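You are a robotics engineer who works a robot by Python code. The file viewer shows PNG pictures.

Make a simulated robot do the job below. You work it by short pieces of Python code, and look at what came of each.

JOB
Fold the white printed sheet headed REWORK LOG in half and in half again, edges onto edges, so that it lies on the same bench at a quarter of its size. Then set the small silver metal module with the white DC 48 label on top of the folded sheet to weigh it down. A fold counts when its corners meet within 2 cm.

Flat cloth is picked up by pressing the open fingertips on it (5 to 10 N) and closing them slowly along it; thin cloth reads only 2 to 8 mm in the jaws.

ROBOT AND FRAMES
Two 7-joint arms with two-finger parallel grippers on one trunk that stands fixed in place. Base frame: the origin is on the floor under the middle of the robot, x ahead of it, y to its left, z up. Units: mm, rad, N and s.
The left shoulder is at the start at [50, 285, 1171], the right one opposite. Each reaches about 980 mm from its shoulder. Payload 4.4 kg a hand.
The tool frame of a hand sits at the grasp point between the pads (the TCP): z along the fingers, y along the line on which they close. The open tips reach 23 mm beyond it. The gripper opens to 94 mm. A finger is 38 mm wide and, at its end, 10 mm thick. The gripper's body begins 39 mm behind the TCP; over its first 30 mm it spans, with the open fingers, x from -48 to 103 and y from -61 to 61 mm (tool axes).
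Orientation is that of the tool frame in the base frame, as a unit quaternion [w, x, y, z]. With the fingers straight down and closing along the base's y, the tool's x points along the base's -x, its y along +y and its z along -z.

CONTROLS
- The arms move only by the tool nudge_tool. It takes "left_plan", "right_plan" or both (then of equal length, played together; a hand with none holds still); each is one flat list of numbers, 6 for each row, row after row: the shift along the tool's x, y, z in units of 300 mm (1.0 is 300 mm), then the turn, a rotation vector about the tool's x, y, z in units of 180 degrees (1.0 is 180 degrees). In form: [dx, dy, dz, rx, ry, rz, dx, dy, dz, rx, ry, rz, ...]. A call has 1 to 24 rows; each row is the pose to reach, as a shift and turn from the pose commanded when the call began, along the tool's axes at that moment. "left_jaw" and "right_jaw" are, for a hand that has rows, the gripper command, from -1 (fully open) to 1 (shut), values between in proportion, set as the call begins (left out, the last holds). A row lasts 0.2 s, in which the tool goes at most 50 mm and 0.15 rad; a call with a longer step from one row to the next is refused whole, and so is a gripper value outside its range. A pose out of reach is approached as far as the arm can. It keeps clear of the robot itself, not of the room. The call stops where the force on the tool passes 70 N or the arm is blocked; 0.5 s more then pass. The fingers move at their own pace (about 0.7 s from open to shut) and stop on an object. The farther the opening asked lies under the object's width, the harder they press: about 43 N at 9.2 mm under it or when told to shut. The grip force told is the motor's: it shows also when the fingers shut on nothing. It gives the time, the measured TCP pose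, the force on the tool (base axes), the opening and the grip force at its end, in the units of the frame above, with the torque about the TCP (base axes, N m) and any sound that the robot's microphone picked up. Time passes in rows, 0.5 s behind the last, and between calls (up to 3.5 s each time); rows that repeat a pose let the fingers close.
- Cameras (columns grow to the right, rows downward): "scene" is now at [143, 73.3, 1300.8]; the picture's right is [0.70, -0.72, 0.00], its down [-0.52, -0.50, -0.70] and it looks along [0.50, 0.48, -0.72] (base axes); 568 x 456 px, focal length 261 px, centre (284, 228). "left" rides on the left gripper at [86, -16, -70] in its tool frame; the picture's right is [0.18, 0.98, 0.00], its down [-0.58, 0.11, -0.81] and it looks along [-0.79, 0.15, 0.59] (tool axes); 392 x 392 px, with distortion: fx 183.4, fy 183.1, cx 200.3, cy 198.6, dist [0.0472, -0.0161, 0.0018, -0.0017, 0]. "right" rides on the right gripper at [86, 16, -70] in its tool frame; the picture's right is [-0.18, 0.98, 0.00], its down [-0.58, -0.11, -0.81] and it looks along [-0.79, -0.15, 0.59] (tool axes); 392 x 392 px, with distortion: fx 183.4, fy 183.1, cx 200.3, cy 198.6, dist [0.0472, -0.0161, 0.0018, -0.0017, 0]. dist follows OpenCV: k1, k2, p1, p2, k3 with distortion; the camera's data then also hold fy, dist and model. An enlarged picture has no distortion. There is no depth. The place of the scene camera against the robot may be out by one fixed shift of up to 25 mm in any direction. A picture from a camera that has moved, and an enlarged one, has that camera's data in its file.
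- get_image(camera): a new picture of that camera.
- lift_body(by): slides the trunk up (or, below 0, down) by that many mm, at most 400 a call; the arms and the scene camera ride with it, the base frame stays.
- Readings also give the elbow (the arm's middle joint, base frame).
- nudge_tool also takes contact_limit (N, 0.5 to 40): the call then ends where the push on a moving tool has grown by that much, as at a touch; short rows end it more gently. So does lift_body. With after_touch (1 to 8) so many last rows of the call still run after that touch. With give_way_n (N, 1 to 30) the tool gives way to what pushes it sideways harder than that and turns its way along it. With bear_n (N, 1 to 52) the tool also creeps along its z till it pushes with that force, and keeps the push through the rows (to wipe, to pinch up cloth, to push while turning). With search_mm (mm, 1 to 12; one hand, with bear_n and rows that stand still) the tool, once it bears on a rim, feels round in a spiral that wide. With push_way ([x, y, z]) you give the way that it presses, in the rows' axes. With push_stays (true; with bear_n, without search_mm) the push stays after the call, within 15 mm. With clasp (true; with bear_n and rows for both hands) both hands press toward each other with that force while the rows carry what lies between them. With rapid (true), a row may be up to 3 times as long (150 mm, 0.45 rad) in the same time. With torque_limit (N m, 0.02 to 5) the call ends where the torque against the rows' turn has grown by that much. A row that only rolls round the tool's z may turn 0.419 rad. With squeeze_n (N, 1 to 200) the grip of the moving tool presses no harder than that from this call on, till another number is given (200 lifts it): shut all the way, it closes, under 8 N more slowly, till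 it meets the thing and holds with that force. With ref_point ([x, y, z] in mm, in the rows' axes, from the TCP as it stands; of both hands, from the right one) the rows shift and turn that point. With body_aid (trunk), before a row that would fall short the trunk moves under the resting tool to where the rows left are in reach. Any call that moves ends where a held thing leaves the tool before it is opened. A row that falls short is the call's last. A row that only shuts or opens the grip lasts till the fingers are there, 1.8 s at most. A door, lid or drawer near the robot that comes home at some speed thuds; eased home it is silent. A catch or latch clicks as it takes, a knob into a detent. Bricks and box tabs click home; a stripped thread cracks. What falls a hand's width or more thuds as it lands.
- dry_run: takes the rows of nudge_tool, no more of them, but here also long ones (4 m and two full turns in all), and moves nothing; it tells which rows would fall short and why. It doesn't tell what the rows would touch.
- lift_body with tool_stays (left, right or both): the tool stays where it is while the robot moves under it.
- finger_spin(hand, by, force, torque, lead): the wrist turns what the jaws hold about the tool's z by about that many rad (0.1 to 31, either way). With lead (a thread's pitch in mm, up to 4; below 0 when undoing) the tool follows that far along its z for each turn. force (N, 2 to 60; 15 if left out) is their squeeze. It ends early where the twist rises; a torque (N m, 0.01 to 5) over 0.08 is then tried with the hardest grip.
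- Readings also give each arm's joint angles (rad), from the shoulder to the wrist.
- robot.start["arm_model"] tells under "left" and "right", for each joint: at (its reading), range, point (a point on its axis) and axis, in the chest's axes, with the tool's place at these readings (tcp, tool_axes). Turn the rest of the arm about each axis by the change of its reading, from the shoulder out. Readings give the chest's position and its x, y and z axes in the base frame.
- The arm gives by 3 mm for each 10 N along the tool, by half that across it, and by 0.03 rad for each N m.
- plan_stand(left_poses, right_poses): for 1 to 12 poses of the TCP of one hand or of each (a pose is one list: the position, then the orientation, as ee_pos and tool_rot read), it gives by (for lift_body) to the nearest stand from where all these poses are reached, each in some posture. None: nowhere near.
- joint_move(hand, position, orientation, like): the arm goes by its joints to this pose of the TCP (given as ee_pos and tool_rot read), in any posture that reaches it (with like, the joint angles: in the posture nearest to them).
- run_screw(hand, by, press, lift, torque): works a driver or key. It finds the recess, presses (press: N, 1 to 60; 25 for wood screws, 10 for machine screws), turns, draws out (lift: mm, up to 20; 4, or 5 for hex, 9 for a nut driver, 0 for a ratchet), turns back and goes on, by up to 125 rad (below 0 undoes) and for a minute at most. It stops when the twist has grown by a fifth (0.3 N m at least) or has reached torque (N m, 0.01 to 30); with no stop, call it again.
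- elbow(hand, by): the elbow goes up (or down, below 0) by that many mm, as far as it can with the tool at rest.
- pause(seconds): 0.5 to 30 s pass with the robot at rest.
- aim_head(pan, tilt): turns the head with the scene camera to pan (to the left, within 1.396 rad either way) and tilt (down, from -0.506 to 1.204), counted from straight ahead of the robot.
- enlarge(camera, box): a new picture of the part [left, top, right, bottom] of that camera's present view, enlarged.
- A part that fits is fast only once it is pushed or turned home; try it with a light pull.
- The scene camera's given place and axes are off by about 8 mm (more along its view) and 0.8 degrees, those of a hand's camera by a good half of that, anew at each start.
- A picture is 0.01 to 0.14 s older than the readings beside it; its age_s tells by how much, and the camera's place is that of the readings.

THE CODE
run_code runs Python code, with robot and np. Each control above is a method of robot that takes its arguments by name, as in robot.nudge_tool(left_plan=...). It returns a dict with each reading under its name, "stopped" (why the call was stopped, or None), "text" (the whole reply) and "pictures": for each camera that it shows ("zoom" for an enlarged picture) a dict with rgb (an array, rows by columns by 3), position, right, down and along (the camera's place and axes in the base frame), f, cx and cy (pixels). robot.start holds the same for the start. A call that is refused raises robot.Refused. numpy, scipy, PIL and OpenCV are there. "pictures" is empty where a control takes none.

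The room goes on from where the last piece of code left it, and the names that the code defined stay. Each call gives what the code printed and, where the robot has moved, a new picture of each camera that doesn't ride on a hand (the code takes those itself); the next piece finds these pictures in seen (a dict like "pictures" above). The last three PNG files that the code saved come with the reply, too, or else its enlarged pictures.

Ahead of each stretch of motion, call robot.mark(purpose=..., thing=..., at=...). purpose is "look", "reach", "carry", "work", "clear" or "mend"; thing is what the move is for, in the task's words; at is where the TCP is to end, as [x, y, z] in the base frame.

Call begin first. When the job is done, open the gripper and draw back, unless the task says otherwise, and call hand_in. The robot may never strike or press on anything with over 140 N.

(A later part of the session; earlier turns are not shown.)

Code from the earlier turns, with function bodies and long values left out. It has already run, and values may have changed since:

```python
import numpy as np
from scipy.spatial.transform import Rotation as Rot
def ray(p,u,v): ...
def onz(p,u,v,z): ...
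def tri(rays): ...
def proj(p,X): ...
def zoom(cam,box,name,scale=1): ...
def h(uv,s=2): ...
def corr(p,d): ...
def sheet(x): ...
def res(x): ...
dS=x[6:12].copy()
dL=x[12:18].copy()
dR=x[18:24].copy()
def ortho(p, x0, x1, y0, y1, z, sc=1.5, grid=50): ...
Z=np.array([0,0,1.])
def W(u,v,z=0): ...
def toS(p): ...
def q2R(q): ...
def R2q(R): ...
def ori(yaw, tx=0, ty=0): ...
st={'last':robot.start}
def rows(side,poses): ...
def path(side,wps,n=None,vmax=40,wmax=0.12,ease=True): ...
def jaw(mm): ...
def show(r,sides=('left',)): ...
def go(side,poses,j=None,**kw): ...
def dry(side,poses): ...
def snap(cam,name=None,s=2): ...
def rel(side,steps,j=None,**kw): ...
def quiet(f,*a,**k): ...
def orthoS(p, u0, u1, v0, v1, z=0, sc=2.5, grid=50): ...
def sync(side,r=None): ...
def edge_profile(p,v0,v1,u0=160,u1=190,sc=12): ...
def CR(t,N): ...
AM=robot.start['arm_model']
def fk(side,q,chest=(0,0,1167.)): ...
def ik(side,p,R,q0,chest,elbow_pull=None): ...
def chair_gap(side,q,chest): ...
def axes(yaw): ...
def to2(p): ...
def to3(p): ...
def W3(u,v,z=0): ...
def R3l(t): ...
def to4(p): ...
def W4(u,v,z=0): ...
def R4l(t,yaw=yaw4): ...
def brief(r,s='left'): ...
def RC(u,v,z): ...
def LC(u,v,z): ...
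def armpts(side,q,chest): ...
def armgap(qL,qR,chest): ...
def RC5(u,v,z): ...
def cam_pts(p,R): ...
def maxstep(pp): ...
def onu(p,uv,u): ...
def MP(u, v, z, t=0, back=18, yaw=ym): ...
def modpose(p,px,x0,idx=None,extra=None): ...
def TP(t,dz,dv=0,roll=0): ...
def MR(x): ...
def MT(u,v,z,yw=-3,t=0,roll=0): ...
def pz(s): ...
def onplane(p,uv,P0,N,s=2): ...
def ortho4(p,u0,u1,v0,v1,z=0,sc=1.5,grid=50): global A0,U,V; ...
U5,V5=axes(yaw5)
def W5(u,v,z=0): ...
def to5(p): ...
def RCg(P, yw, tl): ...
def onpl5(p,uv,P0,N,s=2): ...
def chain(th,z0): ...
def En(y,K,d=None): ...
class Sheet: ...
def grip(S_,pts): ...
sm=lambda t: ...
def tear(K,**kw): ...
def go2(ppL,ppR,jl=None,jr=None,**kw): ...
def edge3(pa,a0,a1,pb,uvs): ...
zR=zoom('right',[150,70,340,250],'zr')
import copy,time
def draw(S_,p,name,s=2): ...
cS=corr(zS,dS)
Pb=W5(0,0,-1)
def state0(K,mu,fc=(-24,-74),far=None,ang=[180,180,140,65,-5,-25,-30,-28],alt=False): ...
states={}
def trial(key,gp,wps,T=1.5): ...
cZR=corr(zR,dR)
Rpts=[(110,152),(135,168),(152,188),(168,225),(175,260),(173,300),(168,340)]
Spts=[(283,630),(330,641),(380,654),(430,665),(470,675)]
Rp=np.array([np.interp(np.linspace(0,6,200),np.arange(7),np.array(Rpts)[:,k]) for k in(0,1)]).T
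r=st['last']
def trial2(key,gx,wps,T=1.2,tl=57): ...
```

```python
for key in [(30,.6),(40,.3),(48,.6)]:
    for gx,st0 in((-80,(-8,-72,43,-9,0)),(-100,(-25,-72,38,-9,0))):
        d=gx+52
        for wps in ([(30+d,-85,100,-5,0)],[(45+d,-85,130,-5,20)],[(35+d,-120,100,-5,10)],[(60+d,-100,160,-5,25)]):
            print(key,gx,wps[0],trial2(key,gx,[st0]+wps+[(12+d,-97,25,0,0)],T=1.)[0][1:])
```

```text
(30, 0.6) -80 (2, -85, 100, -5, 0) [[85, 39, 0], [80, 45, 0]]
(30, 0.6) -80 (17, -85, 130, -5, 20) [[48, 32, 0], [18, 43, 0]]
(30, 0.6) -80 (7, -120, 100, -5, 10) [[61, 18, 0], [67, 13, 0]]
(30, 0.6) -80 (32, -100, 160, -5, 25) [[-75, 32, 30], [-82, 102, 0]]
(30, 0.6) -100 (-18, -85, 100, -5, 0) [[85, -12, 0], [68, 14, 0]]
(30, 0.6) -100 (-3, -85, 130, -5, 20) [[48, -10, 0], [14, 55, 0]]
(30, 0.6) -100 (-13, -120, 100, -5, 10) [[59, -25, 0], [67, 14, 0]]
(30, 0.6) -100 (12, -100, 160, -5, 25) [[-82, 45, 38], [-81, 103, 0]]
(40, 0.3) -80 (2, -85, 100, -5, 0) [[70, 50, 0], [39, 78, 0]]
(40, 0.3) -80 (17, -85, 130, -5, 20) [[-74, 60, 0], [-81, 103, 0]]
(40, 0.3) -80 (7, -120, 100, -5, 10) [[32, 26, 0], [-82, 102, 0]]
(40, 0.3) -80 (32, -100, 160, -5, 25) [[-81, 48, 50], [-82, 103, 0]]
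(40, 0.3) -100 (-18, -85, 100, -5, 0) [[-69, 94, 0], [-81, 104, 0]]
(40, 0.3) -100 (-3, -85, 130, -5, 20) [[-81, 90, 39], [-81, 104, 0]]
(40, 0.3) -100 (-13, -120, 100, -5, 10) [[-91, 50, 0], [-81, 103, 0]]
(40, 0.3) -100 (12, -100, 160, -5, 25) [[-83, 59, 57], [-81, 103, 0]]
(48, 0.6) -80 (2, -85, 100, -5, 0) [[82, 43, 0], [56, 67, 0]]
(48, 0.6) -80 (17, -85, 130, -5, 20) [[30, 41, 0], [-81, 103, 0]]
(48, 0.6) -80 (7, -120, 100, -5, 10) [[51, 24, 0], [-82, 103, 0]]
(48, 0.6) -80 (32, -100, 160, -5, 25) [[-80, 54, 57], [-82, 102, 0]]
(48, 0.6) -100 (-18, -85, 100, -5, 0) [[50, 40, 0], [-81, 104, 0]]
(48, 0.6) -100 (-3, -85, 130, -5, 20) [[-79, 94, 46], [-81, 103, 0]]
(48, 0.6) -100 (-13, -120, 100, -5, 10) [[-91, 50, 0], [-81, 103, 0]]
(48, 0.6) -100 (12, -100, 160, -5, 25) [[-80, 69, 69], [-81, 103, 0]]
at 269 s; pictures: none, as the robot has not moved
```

```python
def trial3(key,gx,wps,T=1.):
    S0,Wp0,g0=states[key];S_=copy.deepcopy(S0)
    pts=[(gx-15,-103),(gx+15,-103),(gx,-78)]
    W2,g2=grip(S_,pts);WW=np.vstack([Wp0,W2]);out=[];cur=g2;mat0=np.array([(132,-14),(132,4),(122,-5)])
    for e in wps:
        p,yw_,roll,tl=np.array(e[:3],float),*e[3:6]
        loc=np.array([[-15,0,0],[15,0,0],[0,25*np.sin(np.radians(tl)),-25*np.cos(np.radians(tl))]])
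        nx=p+(Rot.from_euler('z',yw_,degrees=True)*Rot.from_euler('y',roll,degrees=True)).apply(loc)
        S_.run(T,WW,lambda t:np.vstack([g0,cur+(nx-cur)*sm(t)]));cur=nx
        sl=(np.linalg.norm(np.array(pts)[:,None]-mat0[None],axis=2)-np.linalg.norm(nx[:,None]-g0[None],axis=2)).min()
        S_.run(.3,WW,lambda t:np.vstack([g0,cur]));out.append(((S_.x[4]*1e3).round().astype(int).tolist(),round(sl)))
    return out,S_
for key in [(30,.6),(48,.6)]:
    for gx,st0 in((-80,(-8,-72,43,-9,0,57)),(-95,(-20,-72,40,-9,0,57))):
        d=gx+80
        for wps in ([(20+d,-80,100,-5,20,80)],[(35+d,-80,130,-5,30,80)],[(45+d,-100,125,-5,30,80)],[(60+d,-82,155,-5,35,80)],[(35+d,-80,130,-5,15,90)]):
            print(key,gx,wps[0],trial3(key,gx,[st0]+wps+[(-12+d,-90,25,0,0,57)])[0][1:])
```

```text
(30, 0.6) -80 (20, -80, 100, -5, 20, 80) [([-60, 108, 34], 15), ([-77, 110, 0], 6)]
(30, 0.6) -80 (35, -80, 130, -5, 30, 80) [([-58, 107, 84], 10), ([-77, 109, 0], 6)]
(30, 0.6) -80 (45, -100, 125, -5, 30, 80) [([-36, 81, 49], 10), ([-77, 110, 0], 6)]
(30, 0.6) -80 (60, -82, 155, -5, 35, 80) [([-42, 99, 111], 8), ([-77, 110, 0], 6)]
(30, 0.6) -80 (35, -80, 130, -5, 15, 90) [([-54, 106, 90], 9), ([-77, 109, 0], 6)]
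(30, 0.6) -95 (5, -80, 100, -5, 20, 80) [([-60, 118, 64], 17), ([-76, 111, 0], 6)]
(30, 0.6) -95 (20, -80, 130, -5, 30, 80) [([-51, 116, 96], 13), ([-76, 111, 0], 6)]
(30, 0.6) -95 (30, -100, 125, -5, 30, 80) [([-58, 88, 97], 14), ([-76, 110, 0], 6)]
(30, 0.6) -95 (45, -82, 155, -5, 35, 80) [([-35, 111, 128], 13), ([-76, 110, 0], 6)]
(30, 0.6) -95 (20, -80, 130, -5, 15, 90) [([-51, 112, 96], 12), ([-76, 111, 0], 6)]
(48, 0.6) -80 (20, -80, 100, -5, 20, 80) [([-62, 114, 56], 15), ([-77, 109, 0], 6)]
(48, 0.6) -80 (35, -80, 130, -5, 30, 80) [([-48, 117, 102], 10), ([-77, 109, 0], 6)]
(48, 0.6) -80 (45, -100, 125, -5, 30, 80) [([-48, 93, 118], 10), ([-77, 109, 0], 6)]
(48, 0.6) -80 (60, -82, 155, -5, 35, 80) [([-27, 114, 142], 8), ([-76, 109, 0], 6)]
(48, 0.6) -80 (35, -80, 130, -5, 15, 90) [([-44, 117, 108], 9), ([-77, 109, 0], 6)]
(48, 0.6) -95 (5, -80, 100, -5, 20, 80) [([-58, 120, 69], 17), ([-76, 111, 0], 6)]
(48, 0.6) -95 (20, -80, 130, -5, 30, 80) [([-51, 116, 96], 13), ([-76, 111, 0], 6)]
(48, 0.6) -95 (30, -100, 125, -5, 30, 80) [([-54, 92, 103], 14), ([-76, 110, 0], 6)]
(48, 0.6) -95 (45, -82, 155, -5, 35, 80) [([-32, 113, 131], 13), ([-76, 111, 0], 6)]
(48, 0.6) -95 (20, -80, 130, -5, 15, 90) [([-48, 115, 100], 12), ([-76, 111, 0], 6)]
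at 269 s; pictures: none, as the robot has not moved
```

```python
for key in [(30,.6),(48,.6)]:
    for gx,st0 in((-72,(0,-72,43,-9,0,60)),):
        for wps in ([(28,-80,100,-5,20,80)],[(32,-80,110,-5,20,85)]):
            print(key,gx,wps[0],trial3(key,gx,[st0]+wps+[(-4,-92,25,0,0,60)])[0][1:])
def RG(yaw,tl,roll=0): return Rot.from_rotvec(axes(yaw)[1]*np.radians(roll))*ori(yaw,-tl)
r=st['last'];print(r['chest position'],r['chest axes'])
```

```text
(30, 0.6) -72 (28, -80, 100, -5, 20, 80) [([62, 64, 0], 14), ([48, 72, 0], 6)]
(30, 0.6) -72 (32, -80, 110, -5, 20, 85) [([-43, 103, 25], 12), ([-76, 110, 0], 6)]
(48, 0.6) -72 (28, -80, 100, -5, 20, 80) [([-63, 102, 25], 14), ([-78, 108, 0], 6)]
(48, 0.6) -72 (32, -80, 110, -5, 20, 85) [([-58, 110, 58], 12), ([-78, 108, 0], 6)]
[-0.2, 0.2, 1197.2] [[1.0, 0.0, 0.0008], [0.0, 1.0, 0.0001], [-0.0008, -0.0001, 1.0]]
at 269 s; pictures: none, as the robot has not moved
```

```python
ch=np.array(st['last']['chest position']);qR=np.array(st['last']['right_joint angles']);qL=np.array(st['last']['left_joint angles'])
def chk(side,p,R,q0,other=None):
    q=ik(side,p,R,q0,ch);pts,t,_=fk(side,q,ch)
    print(to5(p).round(),'err',np.linalg.norm(t-p).round(1),'chair',chair_gap(side,q,ch).round(),'arms',(armgap(qL if other is None else other,q,ch) if side=='right' else armgap(q,qR if other is None else other,ch)).round(),'q',q.round(2),'wrist',to5(pts[5]).round());return q
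print('now',chair_gap('right',qR,ch).round(),armgap(qL,qR,ch).round(),qR)
q=qR
for P,R in [(W5(-10,-116,50),RG(-60,58)),(W5(-3,-64,39),RG(-60,60)),(W5(12,-70,80),RG(-58,72,10)),(W5(32,-72,115),RG(-58,85,20)),(W5(32,-72,115),RG(-62,85,20)),(W5(-5,-83,24),RG(-56,60))]:
    q=chk('right',P,R,q)
print(np.array(AM['right']['range']).round(2).tolist())
```

```text
now 119.0 184.0 [ 1.344 -0.412 -1.958  1.161 -2.742  1.002  0.061]
[ -10. -116.   50.] err 0.0 chair 124.0 arms 185.0 q [ 1.37 -0.36 -1.95  1.29 -2.78  1.06  0.11] wrist [ -31. -252.  136.]
[ -3. -64.  39.] err 1.2 chair 102.0 arms 169.0 q [ 1.26 -0.4  -1.87  1.07 -2.86  0.95 -0.02] wrist [ -23. -203.  121.]
[ 12. -70.  80.] err 5.7 chair 123.0 arms 137.0 q [ 1.55 -0.4  -2.11  1.22 -2.86  0.88  0.53] wrist [   4. -221.  146.]
[ 32. -72. 115.] err 14.9 chair 143.0 arms 98.0 q [ 1.68 -0.4  -2.17  1.31 -2.86  0.99  0.86] wrist [  15. -231.  173.]
[ 32. -72. 115.] err 16.2 chair 143.0 arms 99.0 q [ 1.66 -0.4  -2.15  1.3  -2.86  1.05  0.85] wrist [  10. -231.  170.]
[ -5. -83.  24.] err 0.0 chair 104.0 arms 192.0 q [ 1.36 -0.4  -2.02  1.14 -2.82  0.89  0.13] wrist [ -17. -223.  105.]
[[-1.15, 2.97], [-0.4, 2.57], [-2.57, 2.57], [0.03, 2.51], [-2.86, 2.86], [-2.01, 2.01], [-3.0, 3.0]]
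at 269 s; pictures: none, as the robot has not moved
```

```python
for u,v,z in[(25,-75,105),(20,-100,95)]:
  for yw_ in(-45,-60,-75):
    for tl_,ro in((85,20),(85,0),(75,20),(75,0)):
        print(yw_,tl_,ro,end=' ');chk('right',W5(u,v,z),RG(yw_,tl_,ro),qR)
```

```text
-45 85 20 [ 25. -75. 105.] err 14.2 chair 141.0 arms 105.0 q [ 1.71 -0.4  -2.2   1.3  -2.86  0.79  0.82] wrist [  25. -225.  176.]
-45 85 0 [ 25. -75. 105.] err 13.8 chair 141.0 arms 106.0 q [ 1.7  -0.4  -2.19  1.3  -2.86  0.81  0.48] wrist [  24. -227.  175.]
-45 75 20 [ 25. -75. 105.] err 5.7 chair 80.0 arms 119.0 q [ 0.49 -0.4  -0.78  1.29 -2.86  0.57 -1.37] wrist [  78. -224.  140.]
-45 75 0 [ 25. -75. 105.] err 6.2 chair 135.0 arms 113.0 q [ 1.71 -0.4  -2.21  1.29 -2.86  0.74  0.47] wrist [  30. -224.  172.]
-60 85 20 [ 25. -75. 105.] err 17.4 chair 141.0 arms 108.0 q [ 1.65 -0.4  -2.15  1.3  -2.86  1.02  0.83] wrist [   7. -234.  165.]
-60 85 0 [ 25. -75. 105.] err 17.7 chair 141.0 arms 109.0 q [ 1.64 -0.4  -2.15  1.3  -2.86  1.04  0.48] wrist [   5. -234.  164.]
-60 75 20 [ 25. -75. 105.] err 5.8 chair 136.0 arms 114.0 q [ 1.65 -0.4  -2.16  1.29 -2.86  0.91  0.82] wrist [  13. -229.  163.]
-60 75 0 [ 25. -75. 105.] err 5.2 chair 136.0 arms 116.0 q [ 1.6  -0.4  -2.13  1.27 -2.86  1.    0.43] wrist [   3. -229.  160.]
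-75 85 20 [ 25. -75. 105.] err 25.8 chair 140.0 arms 111.0 q [ 1.56 -0.4  -2.08  1.28 -2.86  1.23  0.79] wrist [ -12. -234.  159.]
-75 85 0 [ 25. -75. 105.] err 26.7 chair 140.0 arms 112.0 q [ 1.55 -0.4  -2.07  1.27 -2.86  1.26  0.43] wrist [ -14. -234.  159.]
-75 75 20 [ 25. -75. 105.] err 9.8 chair 136.0 arms 116.0 q [ 1.53 -0.4  -2.05  1.24 -2.86  1.16  0.73] wrist [ -15. -227.  159.]
-75 75 0 [ 25. -75. 105.] err 12.4 chair 136.0 arms 116.0 q [ 1.48 -0.4  -1.99  1.22 -2.86  1.24  0.32] wrist [ -24. -224.  161.]
-45 85 20 [  20. -100.   95.] err 15.2 chair 144.0 arms 124.0 q [ 1.73 -0.4  -2.22  1.38 -2.86  0.86  0.87] wrist [  18. -250.  168.]
-45 85 0 [  20. -100.   95.] err 14.8 chair 144.0 arms 125.0 q [ 1.72 -0.4  -2.21  1.38 -2.86  0.88  0.52] wrist [  16. -252.  167.]
-45 75 20 [  20. -100.   95.] err 9.8 chair 139.0 arms 130.0 q [ 1.75 -0.4  -2.24  1.37 -2.86  0.72  0.87] wrist [  29. -244.  169.]
-45 75 0 [  20. -100.   95.] err 7.0 chair 138.0 arms 132.0 q [ 1.73 -0.4  -2.23  1.37 -2.86  0.8   0.52] wrist [  23. -248.  164.]
-60 85 20 [  20. -100.   95.] err 17.2 chair 144.0 arms 128.0 q [ 1.66 -0.4  -2.18  1.38 -2.86  1.09  0.88] wrist [   0. -258.  156.]
-60 85 0 [  20. -100.   95.] err 17.3 chair 144.0 arms 129.0 q [ 1.65 -0.4  -2.17  1.37 -2.86  1.11  0.52] wrist [  -2. -258.  154.]
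-60 75 20 [  20. -100.   95.] err 6.1 chair 140.0 arms 133.0 q [ 1.67 -0.4  -2.19  1.36 -2.86  0.98  0.87] wrist [   7. -253.  155.]
-60 75 0 [  20. -100.   95.] err 5.0 chair 140.0 arms 135.0 q [ 1.62 -0.4  -2.16  1.35 -2.86  1.06  0.49] wrist [  -3. -253.  150.]
-75 85 20 [  20. -100.   95.] err 23.8 chair 144.0 arms 132.0 q [ 1.57 -0.4  -2.11  1.34 -2.86  1.3   0.83] wrist [ -20. -256.  149.]
-75 85 0 [  20. -100.   95.] err 24.5 chair 144.0 arms 133.0 q [ 1.56 -0.4  -2.1   1.33 -2.86  1.32  0.47] wrist [ -22. -256.  148.]
-75 75 20 [  20. -100.   95.] err 8.1 chair 141.0 arms 136.0 q [ 1.54 -0.4  -2.08  1.31 -2.86  1.22  0.78] wrist [ -23. -250.  148.]
-75 75 0 [  20. -100.   95.] err 9.6 chair 140.0 arms 136.0 q [ 1.49 -0.4  -2.03  1.29 -2.86  1.3   0.38] wrist [ -33. -247.  149.]
at 269 s; pictures: none, as the robot has not moved
```

```python
def trial4(key,gx,wps,T=1.):
    S0,Wp0,g0=states[key];S_=copy.deepcopy(S0)
    pts=[(gx-15,-103),(gx+15,-103),(gx,-78)]
    W2,g2=grip(S_,pts);WW=np.vstack([Wp0,W2]);out=[];cur=g2;mat0=np.array([(132,-14),(132,4),(122,-5)])
    for e in wps:
        p,yw_,roll,tl=np.array(e[:3],float),*e[3:6]
        loc=Rot.from_euler('y',roll,degrees=True).apply([[-15,0,0],[15,0,0],[0,25,0]])
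        nx=p+(Rot.from_euler('z',yw_,degrees=True)*Rot.from_euler('x',tl-90,degrees=True)).apply(loc)
        S_.run(T,WW,lambda t:np.vstack([g0,cur+(nx-cur)*sm(t)]));cur=nx
        sl=(np.linalg.norm(np.array(pts)[:,None]-mat0[None],axis=2)-np.linalg.norm(nx[:,None]-g0[None],axis=2)).min()
        S_.run(.3,WW,lambda t:np.vstack([g0,cur]));out.append(((S_.x[4]*1e3).round().astype(int).tolist(),round(sl)))
    return out,S_
for key in [(30,.6),(48,.6)]:
    for gx,st0 in((-75,(-3,-72,43,-9,0,60)),(-85,(-12,-72,43,-9,0,60))):
        d=gx+75
        for wps in ([(35+d,-100,115,-5,25,70)],[(35+d,-100,115,-5,45,70)],[(45+d,-105,130,-5,35,70)],[(35+d,-100,115,8,35,70)]):
            print(key,gx,wps[0],trial4(key,gx,[st0]+wps+[(-7+d,-92,25,0,0,60)])[0][1:])
```

```text
(30, 0.6) -75 (35, -100, 115, -5, 25, 70) [([64, 48, 0], 3), ([60, 47, 0], 6)]
(30, 0.6) -75 (35, -100, 115, -5, 45, 70) [([50, 50, 0], 2), ([-78, 107, 0], 6)]
(30, 0.6) -75 (45, -105, 130, -5, 35, 70) [([-31, 89, 75], -2), ([-76, 109, 0], 6)]
(30, 0.6) -75 (35, -100, 115, 8, 35, 70) [([23, 40, 0], 5), ([18, 55, 0], 6)]
(30, 0.6) -85 (25, -100, 115, -5, 25, 70) [([33, 64, 0], 5), ([-77, 108, 0], 6)]
(30, 0.6) -85 (25, -100, 115, -5, 45, 70) [([45, 56, 0], 4), ([-77, 108, 0], 6)]
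(30, 0.6) -85 (35, -105, 130, -5, 35, 70) [([-26, 95, 87], 1), ([-77, 108, 0], 6)]
(30, 0.6) -85 (25, -100, 115, 8, 35, 70) [([26, 45, 0], 7), ([21, 47, 0], 6)]
(48, 0.6) -75 (35, -100, 115, -5, 25, 70) [([-45, 91, 56], 3), ([-78, 108, 0], 6)]
(48, 0.6) -75 (35, -100, 115, -5, 45, 70) [([-63, 87, 83], 2), ([-78, 107, 0], 6)]
(48, 0.6) -75 (45, -105, 130, -5, 35, 70) [([-40, 86, 79], -2), ([-78, 108, 0], 6)]
(48, 0.6) -75 (35, -100, 115, 8, 35, 70) [([-79, 78, 62], 5), ([-78, 107, 0], 6)]
(48, 0.6) -85 (25, -100, 115, -5, 25, 70) [([-49, 82, 35], 5), ([-77, 108, 0], 6)]
(48, 0.6) -85 (25, -100, 115, -5, 45, 70) [([-65, 86, 76], 4), ([-77, 108, 0], 6)]
(48, 0.6) -85 (35, -105, 130, -5, 35, 70) [([-30, 96, 99], 1), ([-77, 109, 0], 6)]
(48, 0.6) -85 (25, -100, 115, 8, 35, 70) [([-76, 83, 67], 7), ([-77, 108, 0], 6)]
at 269 s; pictures: none, as the robot has not moved
```

```python
robot.mark(purpose='mend',thing='REWORK LOG sheet: grip its arched edge to uncurl it',at=W5(-6,-64,39).round().tolist())
sync('right')
quiet(go,'right',path('right',[(W5(-13,-108,54),RG(-60,59))],n=3))
pR=snap('right','r');zS=zoom('scene',[300,140,440,240],'zs',2)
```

```text
>> right uvz [ -41.4 -100.9   52. ] F [ 0.22  0.04 -0.1 ] T [-0.006  0.008  0.01 ] open 0.0 32.9 stop None elbow z 1112.3
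at 271 s; pictures: scene, r.png, zs.png
```

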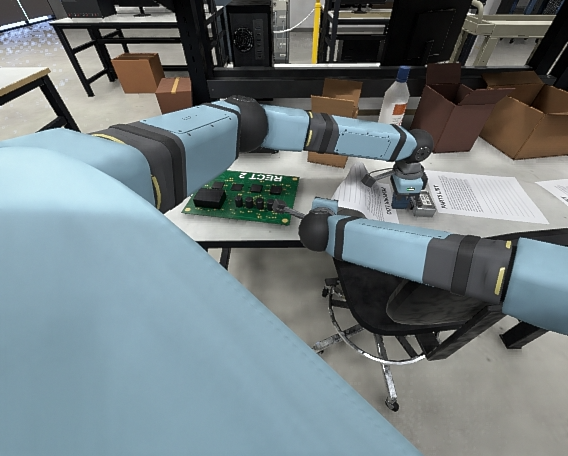

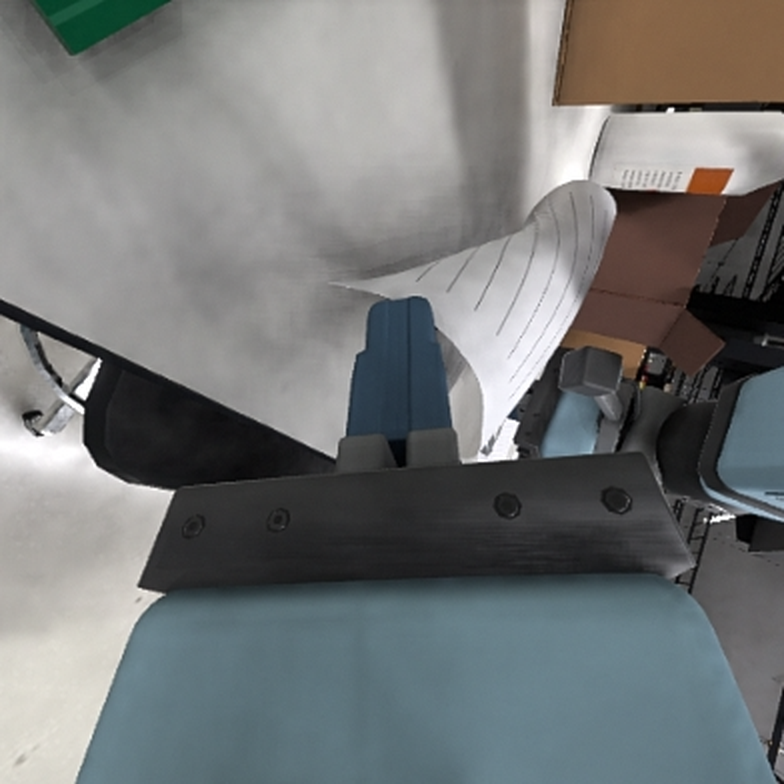

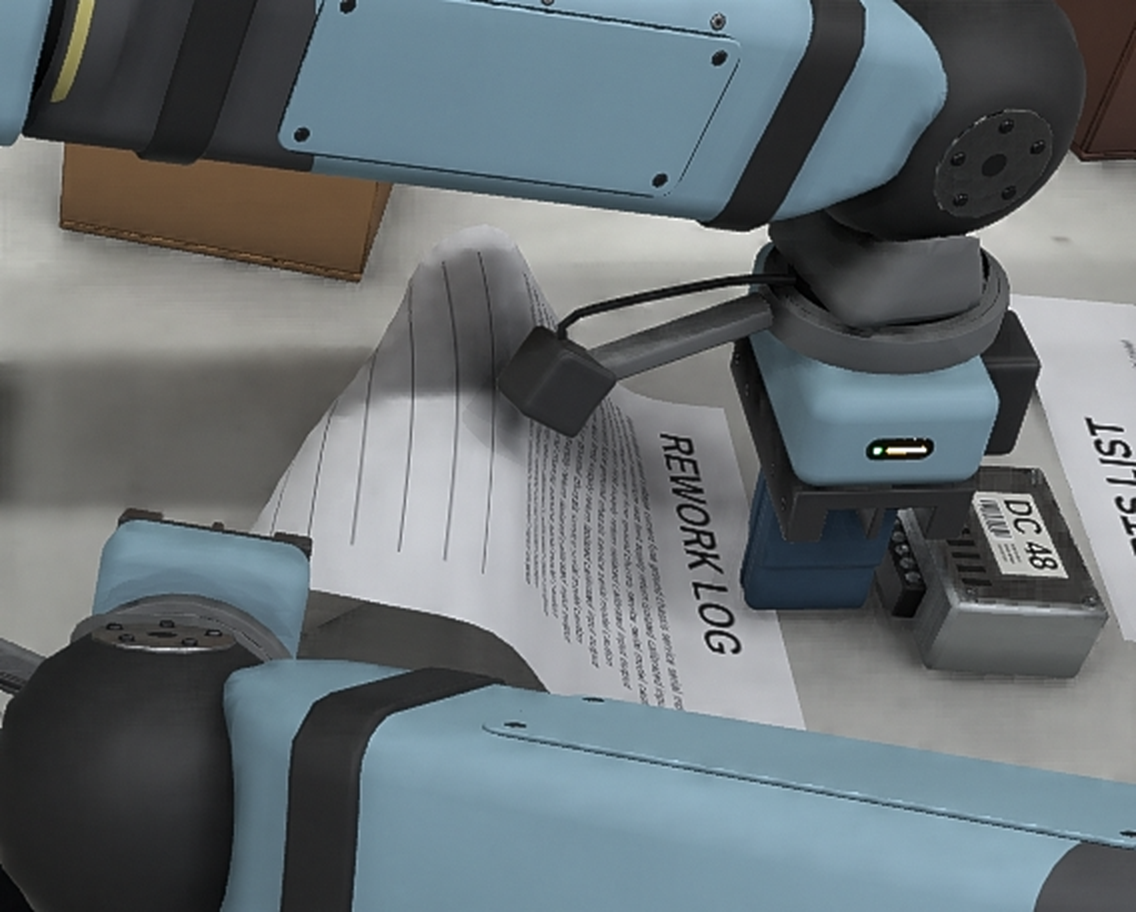

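```python
zR=zoom('right',[150,110,280,240],'zr',2)
cR=corr(pR,dR);cS=corr(zS,dS)
print('corner',onpl5(cR,(328,283),Pb,Z).round())
Rpts=[(328,283),(360,290),(390,298),(438,326),(462,350),(478,380),(484,420),(480,455)]
Spts=[(312,591),(360,599),(410,608),(460,618),(495,635),(525,660),(548,692)]
Rp=np.array([np.interp(np.linspace(0,7,300),np.arange(8),np.array(Rpts)[:,k]) for k in(0,1)]).T
for sp in Spts:
    o,d=ray(cS,*h(sp,2));best=None
    for rp in Rp:
        o2,d2=ray(cR,*h(rp,2));n=np.cross(d,d2);dist=abs((o2-o)@n)/np.linalg.norm(n)
        t=np.linalg.lstsq(np.c_[d,-d2],o2-o,rcond=None)[0]
        if best is None or dist<best[0]: best=(dist,to5(o+t[0]*d),rp)
    print(sp,round(best[0],1),best[1].round(),best[2].round())
for v in(-60,-68,-76):
    print(v,[onpl5(cR,p,W5(0,v,0),V5,2).round().tolist() for p in Rpts])
```

```text
corner [-10. -77.  -1.]
(312, 591) 3.1 [ 25. -77.  63.] [478. 380.]
(360, 599) 0.2 [ 41. -71.  56.] [478. 380.]
(410, 608) 0.0 [ 63. -45.  31.] [459. 347.]
(460, 618) 0.0 [ 84. -28.  13.] [450. 338.]
(495, 635) 0.0 [ 78. -92.  63.] [480. 452.]
(525, 660) 0.0 [120.   7. -34.] [422. 317.]
(548, 692) 0.2 [137.  24. -65.] [405. 307.]
-60 [[14.0, -60.0, -26.0], [13.0, -60.0, -6.0], [13.0, -60.0, 11.0], [25.0, -60.0, 33.0], [40.0, -60.0, 43.0], [65.0, -60.0, 49.0], [117.0, -60.0, 48.0], [197.0, -60.0, 38.0]]
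-68 [[2.0, -68.0, -14.0], [2.0, -68.0, 4.0], [2.0, -68.0, 19.0], [13.0, -68.0, 40.0], [26.0, -68.0, 49.0], [49.0, -68.0, 54.0], [96.0, -68.0, 53.0], [169.0, -68.0, 44.0]]
-76 [[-9.0, -76.0, -2.0], [-9.0, -76.0, 14.0], [-9.0, -76.0, 28.0], [1.0, -76.0, 46.0], [12.0, -76.0, 54.0], [33.0, -76.0, 59.0], [75.0, -76.0, 58.0], [141.0, -76.0, 50.0]]
at 271 s; pictures: zr.png
```

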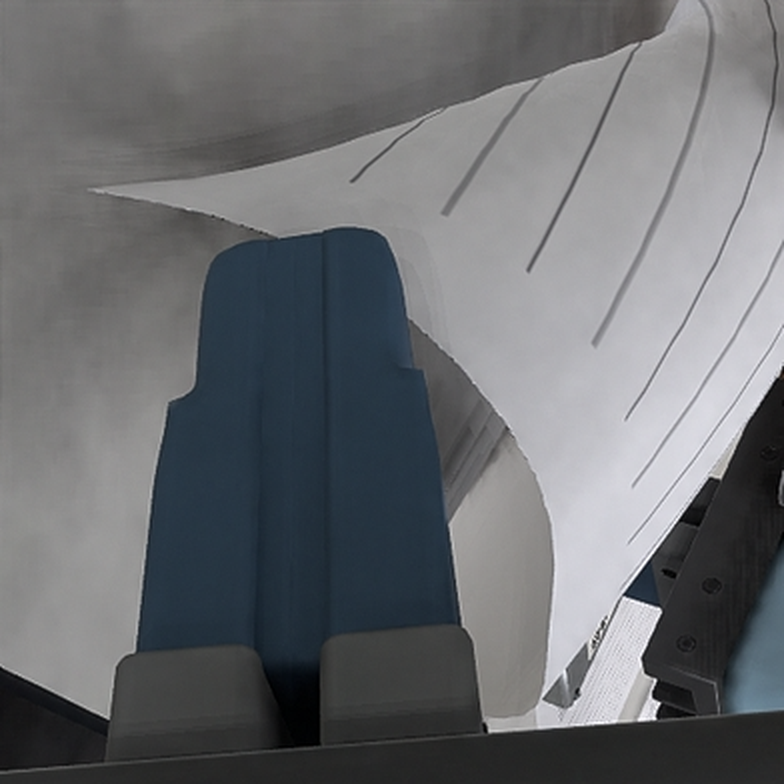

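```python
ch=np.array(st['last']['chest position']);qR=np.array(st['last']['right_joint angles']);qL=np.array(st['last']['left_joint angles'])
q=qR
for P,R in [(W5(12,-100,64),RG(-62,59)),(W5(19,-62,43),RG(-62,58)),(W5(42,-92,118),RG(-60,70,35))]:
    q=chk('right',P,R,q)
pp=path('right',[(W5(10,-101,64),RG(-62,58)),(W5(19,-62,43),RG(-62,58))],n=7)
dry('right',pp)
```

```text
[  12. -100.   64.] err 0.0 chair 118.0 arms 164.0 q [ 1.39 -0.34 -1.93  1.27 -2.77  1.06  0.1 ] wrist [ -15. -236.  147.]
[ 19. -62.  43.] err 0.0 chair 102.0 arms 161.0 q [ 1.35 -0.4  -1.95  1.07 -2.74  0.94  0.04] wrist [  -7. -197.  129.]
[ 42. -92. 118.] err 4.1 chair 139.0 arms 109.0 q [ 1.8  -0.4  -2.27  1.38 -2.86  0.81  1.26] wrist [  40. -243.  179.]
every row is in reach
at 271 s; pictures: scene
```

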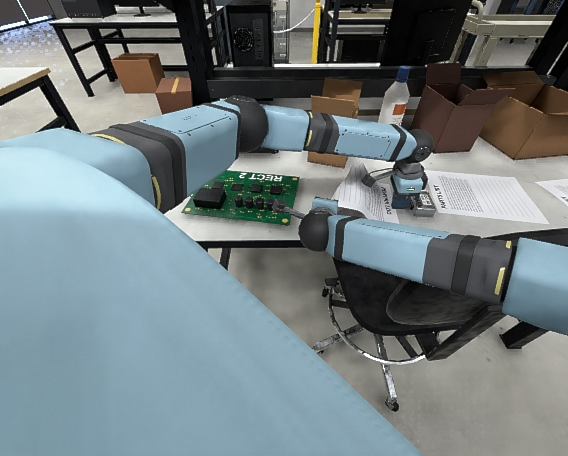

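```python
robot.mark(purpose='mend',thing='REWORK LOG sheet: grip its arched edge to uncurl it',at=W5(19,-62,43).round().tolist())
quiet(go,'right',pp,jaw(44))
pR=snap('right','r');zS=zoom('scene',[300,140,440,240],'zs',2)
```

```text
>> right uvz [  0.6 -64.5  40.4] F [ 0.18 -0.24 -1.3 ] T [-0.016 -0.012  0.   ] open 44.2 0.1 stop None elbow z 1104.7
at 272 s; pictures: scene, r.png, zs.png
```

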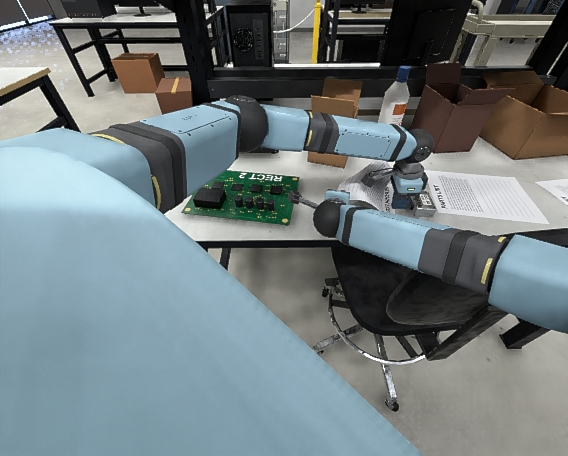

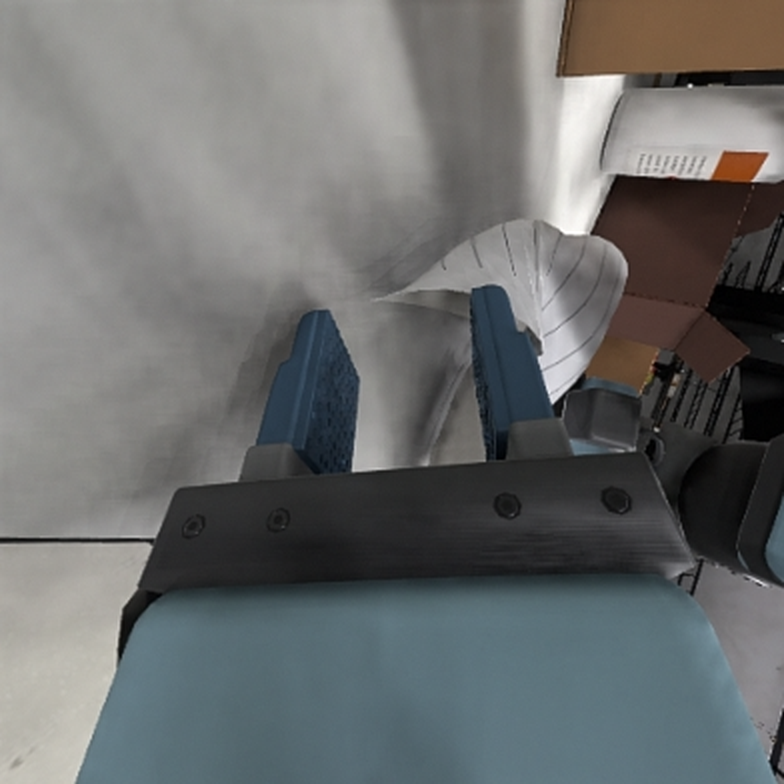

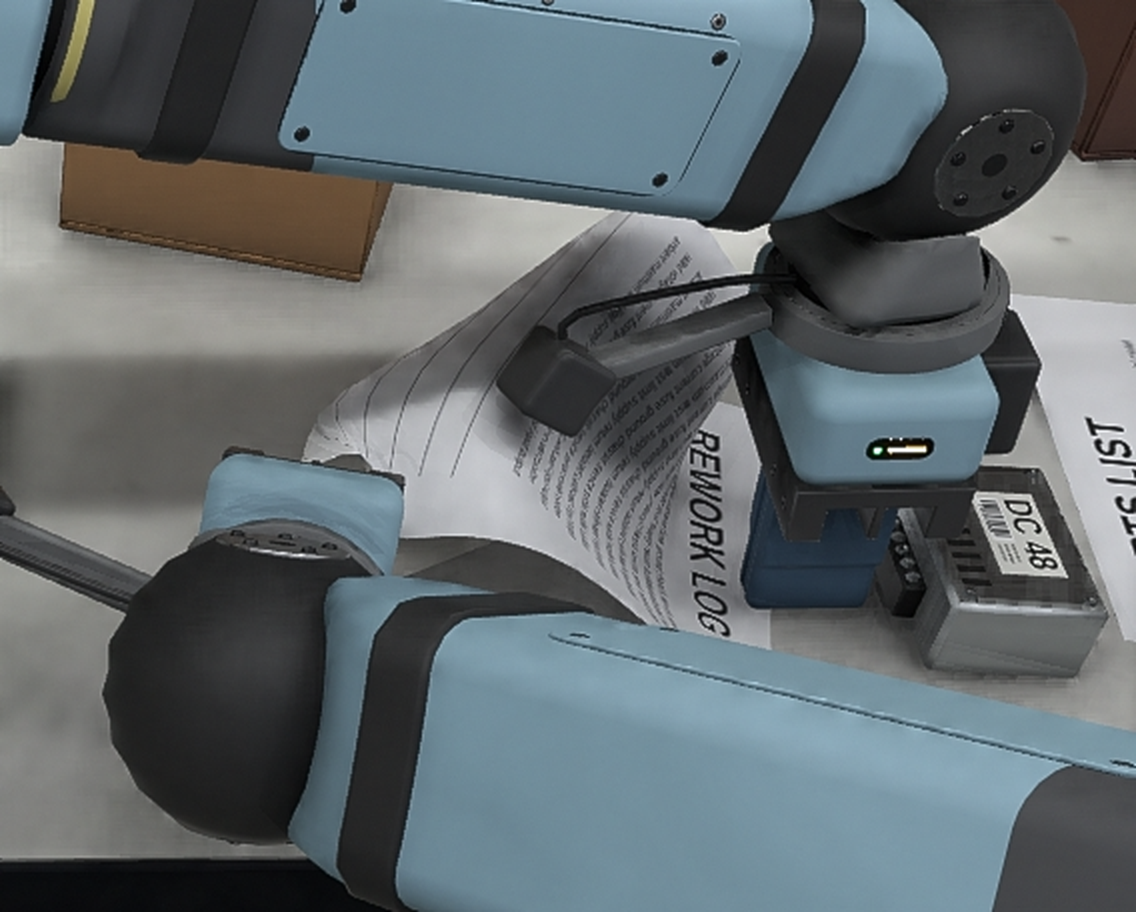

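```python
robot.mark(purpose='mend',thing='REWORK LOG sheet: grip its arched edge to uncurl it',at=W5(19,-80,58).round().tolist())
quiet(go,'right',path('right',[(W5(17,-78,49),RG(-62,58)),(W5(17,-82,60),RG(-62,58))],n=3))
pR=snap('right','r');zS=zoom('scene',[300,140,440,240],'zs',2);pL=snap('left','l')
```

```text
>> right uvz [ -6.  -83.5  59.1] F [-1.03 -0.62 -0.5 ] T [-0.004 -0.028  0.03 ] open 44.2 0.0 stop None elbow z 1117.1
at 274 s; pictures: scene, r.png, zs.png, l.png
```

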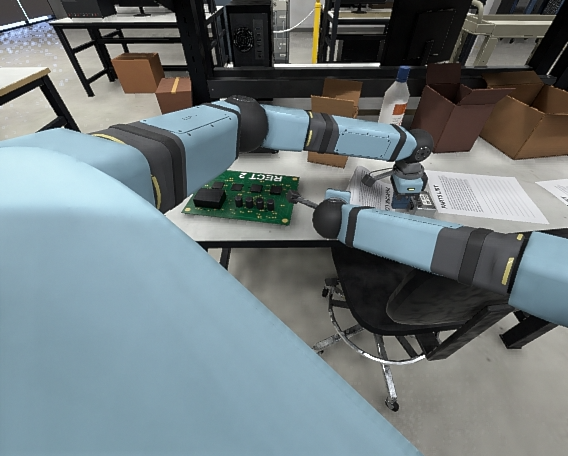

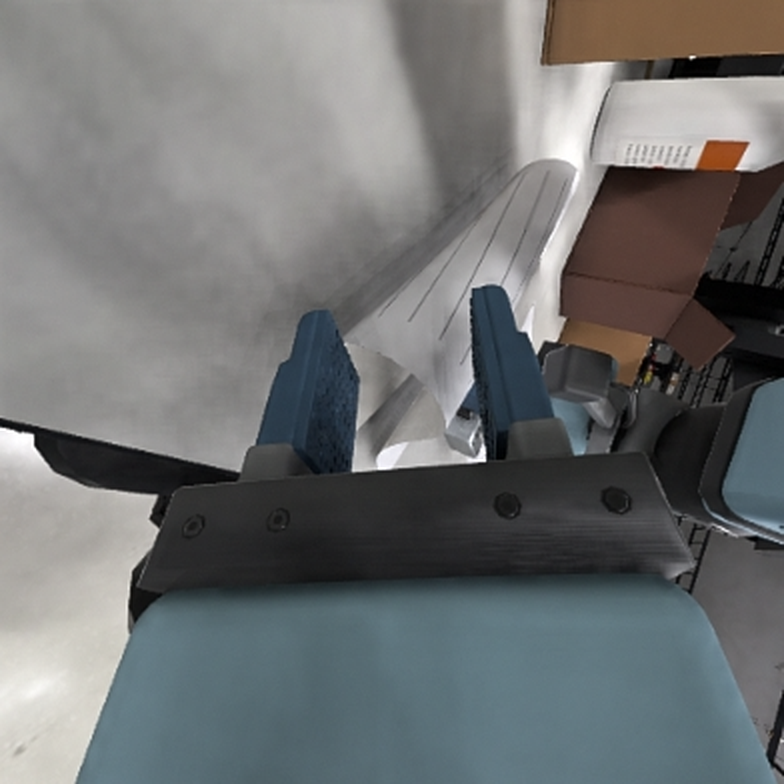

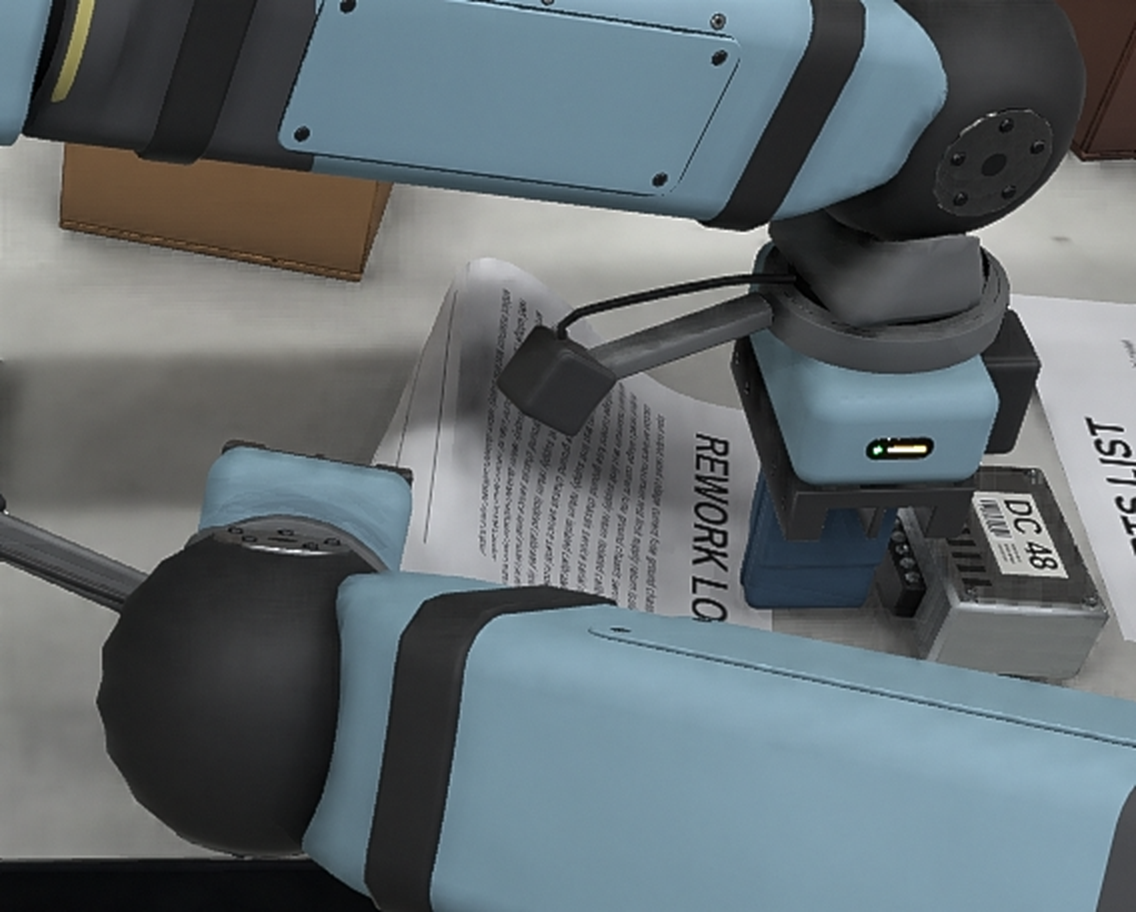

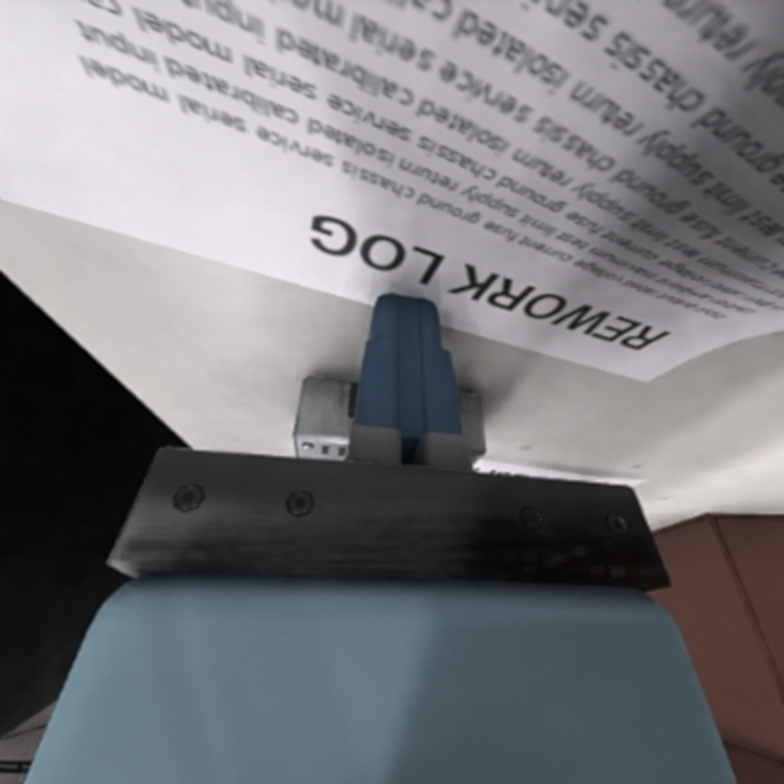

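```python
zR=zoom('right',[140,130,280,250],'zr',2)
cR=corr(pR,dR);cS=corr(zS,dS);cL=corr(pL,dL)
print('text edge',[onpl5(cL,p,Pb,Z).round().tolist() for p in[(5,200),(200,255),(365,302),(445,324),(648,381)]])
print('loop foot',[onpl5(cR,p,Pb,Z).round().tolist() for p in[(340,343),(400,295),(470,228),(520,172)]])
print(zR['rgb'].shape)
```

```text
text edge [[180.0, -96.0, -1.0], [188.0, -55.0, -1.0], [196.0, -8.0, -1.0], [201.0, 20.0, -1.0], [218.0, 111.0, -1.0]]
loop foot [[52.0, -61.0, -1.0], [72.0, -13.0, -1.0], [99.0, 71.0, -1.0], [121.0, 157.0, -1.0]]
(392, 392, 3)
at 274 s; pictures: zr.png
```

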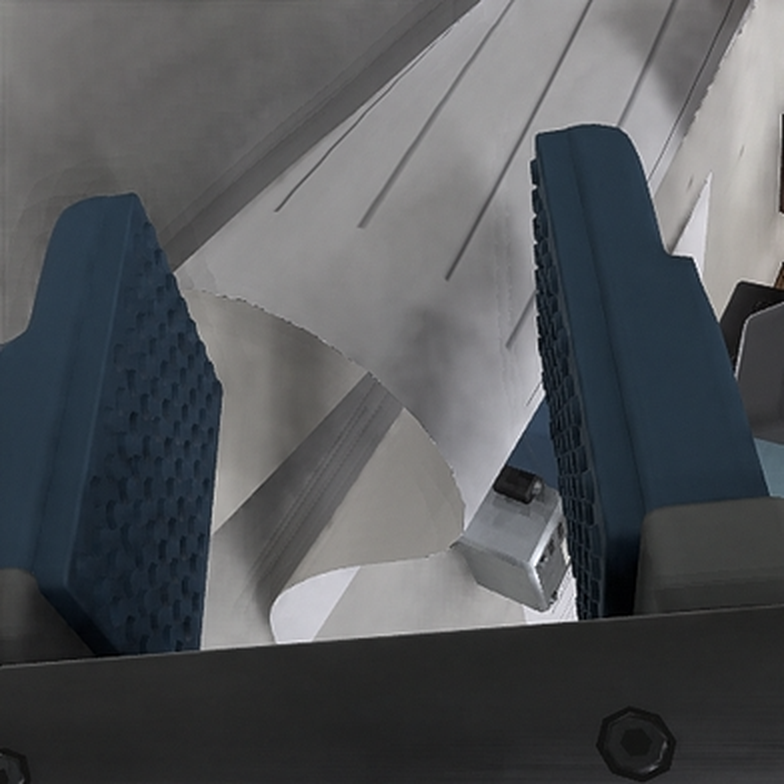

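```python
cZ=corr(zR,dR)
A=[onpl5(cZ,p,Pb,Z) for p in[(215,535),(370,372)]];print('ruled edge',np.round(A).tolist())
rim=[(185,287),(260,308),(330,342),(400,402),(445,462),(465,520),(455,543),(400,560),(330,572),(280,595),(272,620)]
for v in(-70,-80):
    print(v,[onpl5(cZ,p,W5(0,v,0),V5,2).round().tolist() for p in rim])
def stateT(K,mu,rot=-10.5,c=(199,8),low=None):
    S_=Sheet(K,mu=mu);S_.setprof([180,180,140,65,-5,-25,-30,-28],x0=0)
    Rz=Rot.from_euler('z',rot,degrees=True);S_.x=Rz.apply(S_.x)+np.array([*c,0])/1e3
    pts=[(135,-100),(135,100),(132,-14),(132,4),(122,-5)]
    Wp,g1=grip(S_,pts);g=Rz.apply([[a-138.5,b,0] for a,b in pts])+[*c,0]
    if low is not None:
        W3,g3=grip(S_,[(-138,-105),(-138,105)]);e3=np.c_[low,[0,0]]
        S_.run(1.5,np.vstack([Wp,W3]),lambda t:np.vstack([g1+(g-g1)*sm(t),g3+(e3-g3)*sm(t)]))
    S_.run(1.,Wp[2:],lambda t:g[2:])
    return S_,Wp[2:],g[2:]
d=(A[1]-A[0])[:2];d/=np.linalg.norm(d);c0=A[0][:2]+d*(-88-A[0][1])/d[1];low=np.array([c0,c0+211*d]);print(low.round())
S0,Wp0,g0=stateT(48,.5,low=low)
print((S0.x.reshape(9,5,3)[:,0]*1e3).round().tolist());print((S0.x.reshape(9,5,3)[:,4]*1e3).round().tolist())
draw(S0,cS,'o1');draw(S0,cZ,'o2');draw(S0,cR,'o3')
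```

```text
ruled edge [[108.0, -86.0, -1.0], [132.0, -30.0, -1.0]]
-70 [[27.0, -70.0, 22.0], [26.0, -70.0, 36.0], [29.0, -70.0, 46.0], [40.0, -70.0, 53.0], [57.0, -70.0, 56.0], [81.0, -70.0, 55.0], [98.0, -70.0, 50.0], [131.0, -70.0, 29.0], [182.0, -70.0, -7.0], [272.0, -70.0, -60.0], [364.0, -70.0, -102.0]]
-80 [[4.0, -80.0, 41.0], [3.0, -80.0, 52.0], [5.0, -80.0, 59.0], [14.0, -80.0, 65.0], [27.0, -80.0, 68.0], [47.0, -80.0, 67.0], [60.0, -80.0, 62.0], [85.0, -80.0, 47.0], [125.0, -80.0, 18.0], [195.0, -80.0, -23.0], [268.0, -80.0, -56.0]]
[[107. -88.]
 [191. 106.]]
[[92.0, -98.0, 0.0], [61.0, -82.0, -0.0], [31.0, -67.0, 6.0], [18.0, -57.0, 37.0], [50.0, -65.0, 46.0], [80.0, -73.0, 30.0], [108.0, -79.0, 11.0], [141.0, -87.0, 1.0], [174.0, -95.0, 0.0]]
[[187.0, 90.0, 0.0], [156.0, 106.0, 0.0], [125.0, 122.0, 0.0], [95.0, 137.0, 5.0], [101.0, 139.0, 39.0], [134.0, 131.0, 44.0], [165.0, 124.0, 30.0], [194.0, 117.0, 11.0], [225.0, 109.0, 0.0]]
at 274 s; pictures: o1.png, o2.png, o3.png
```

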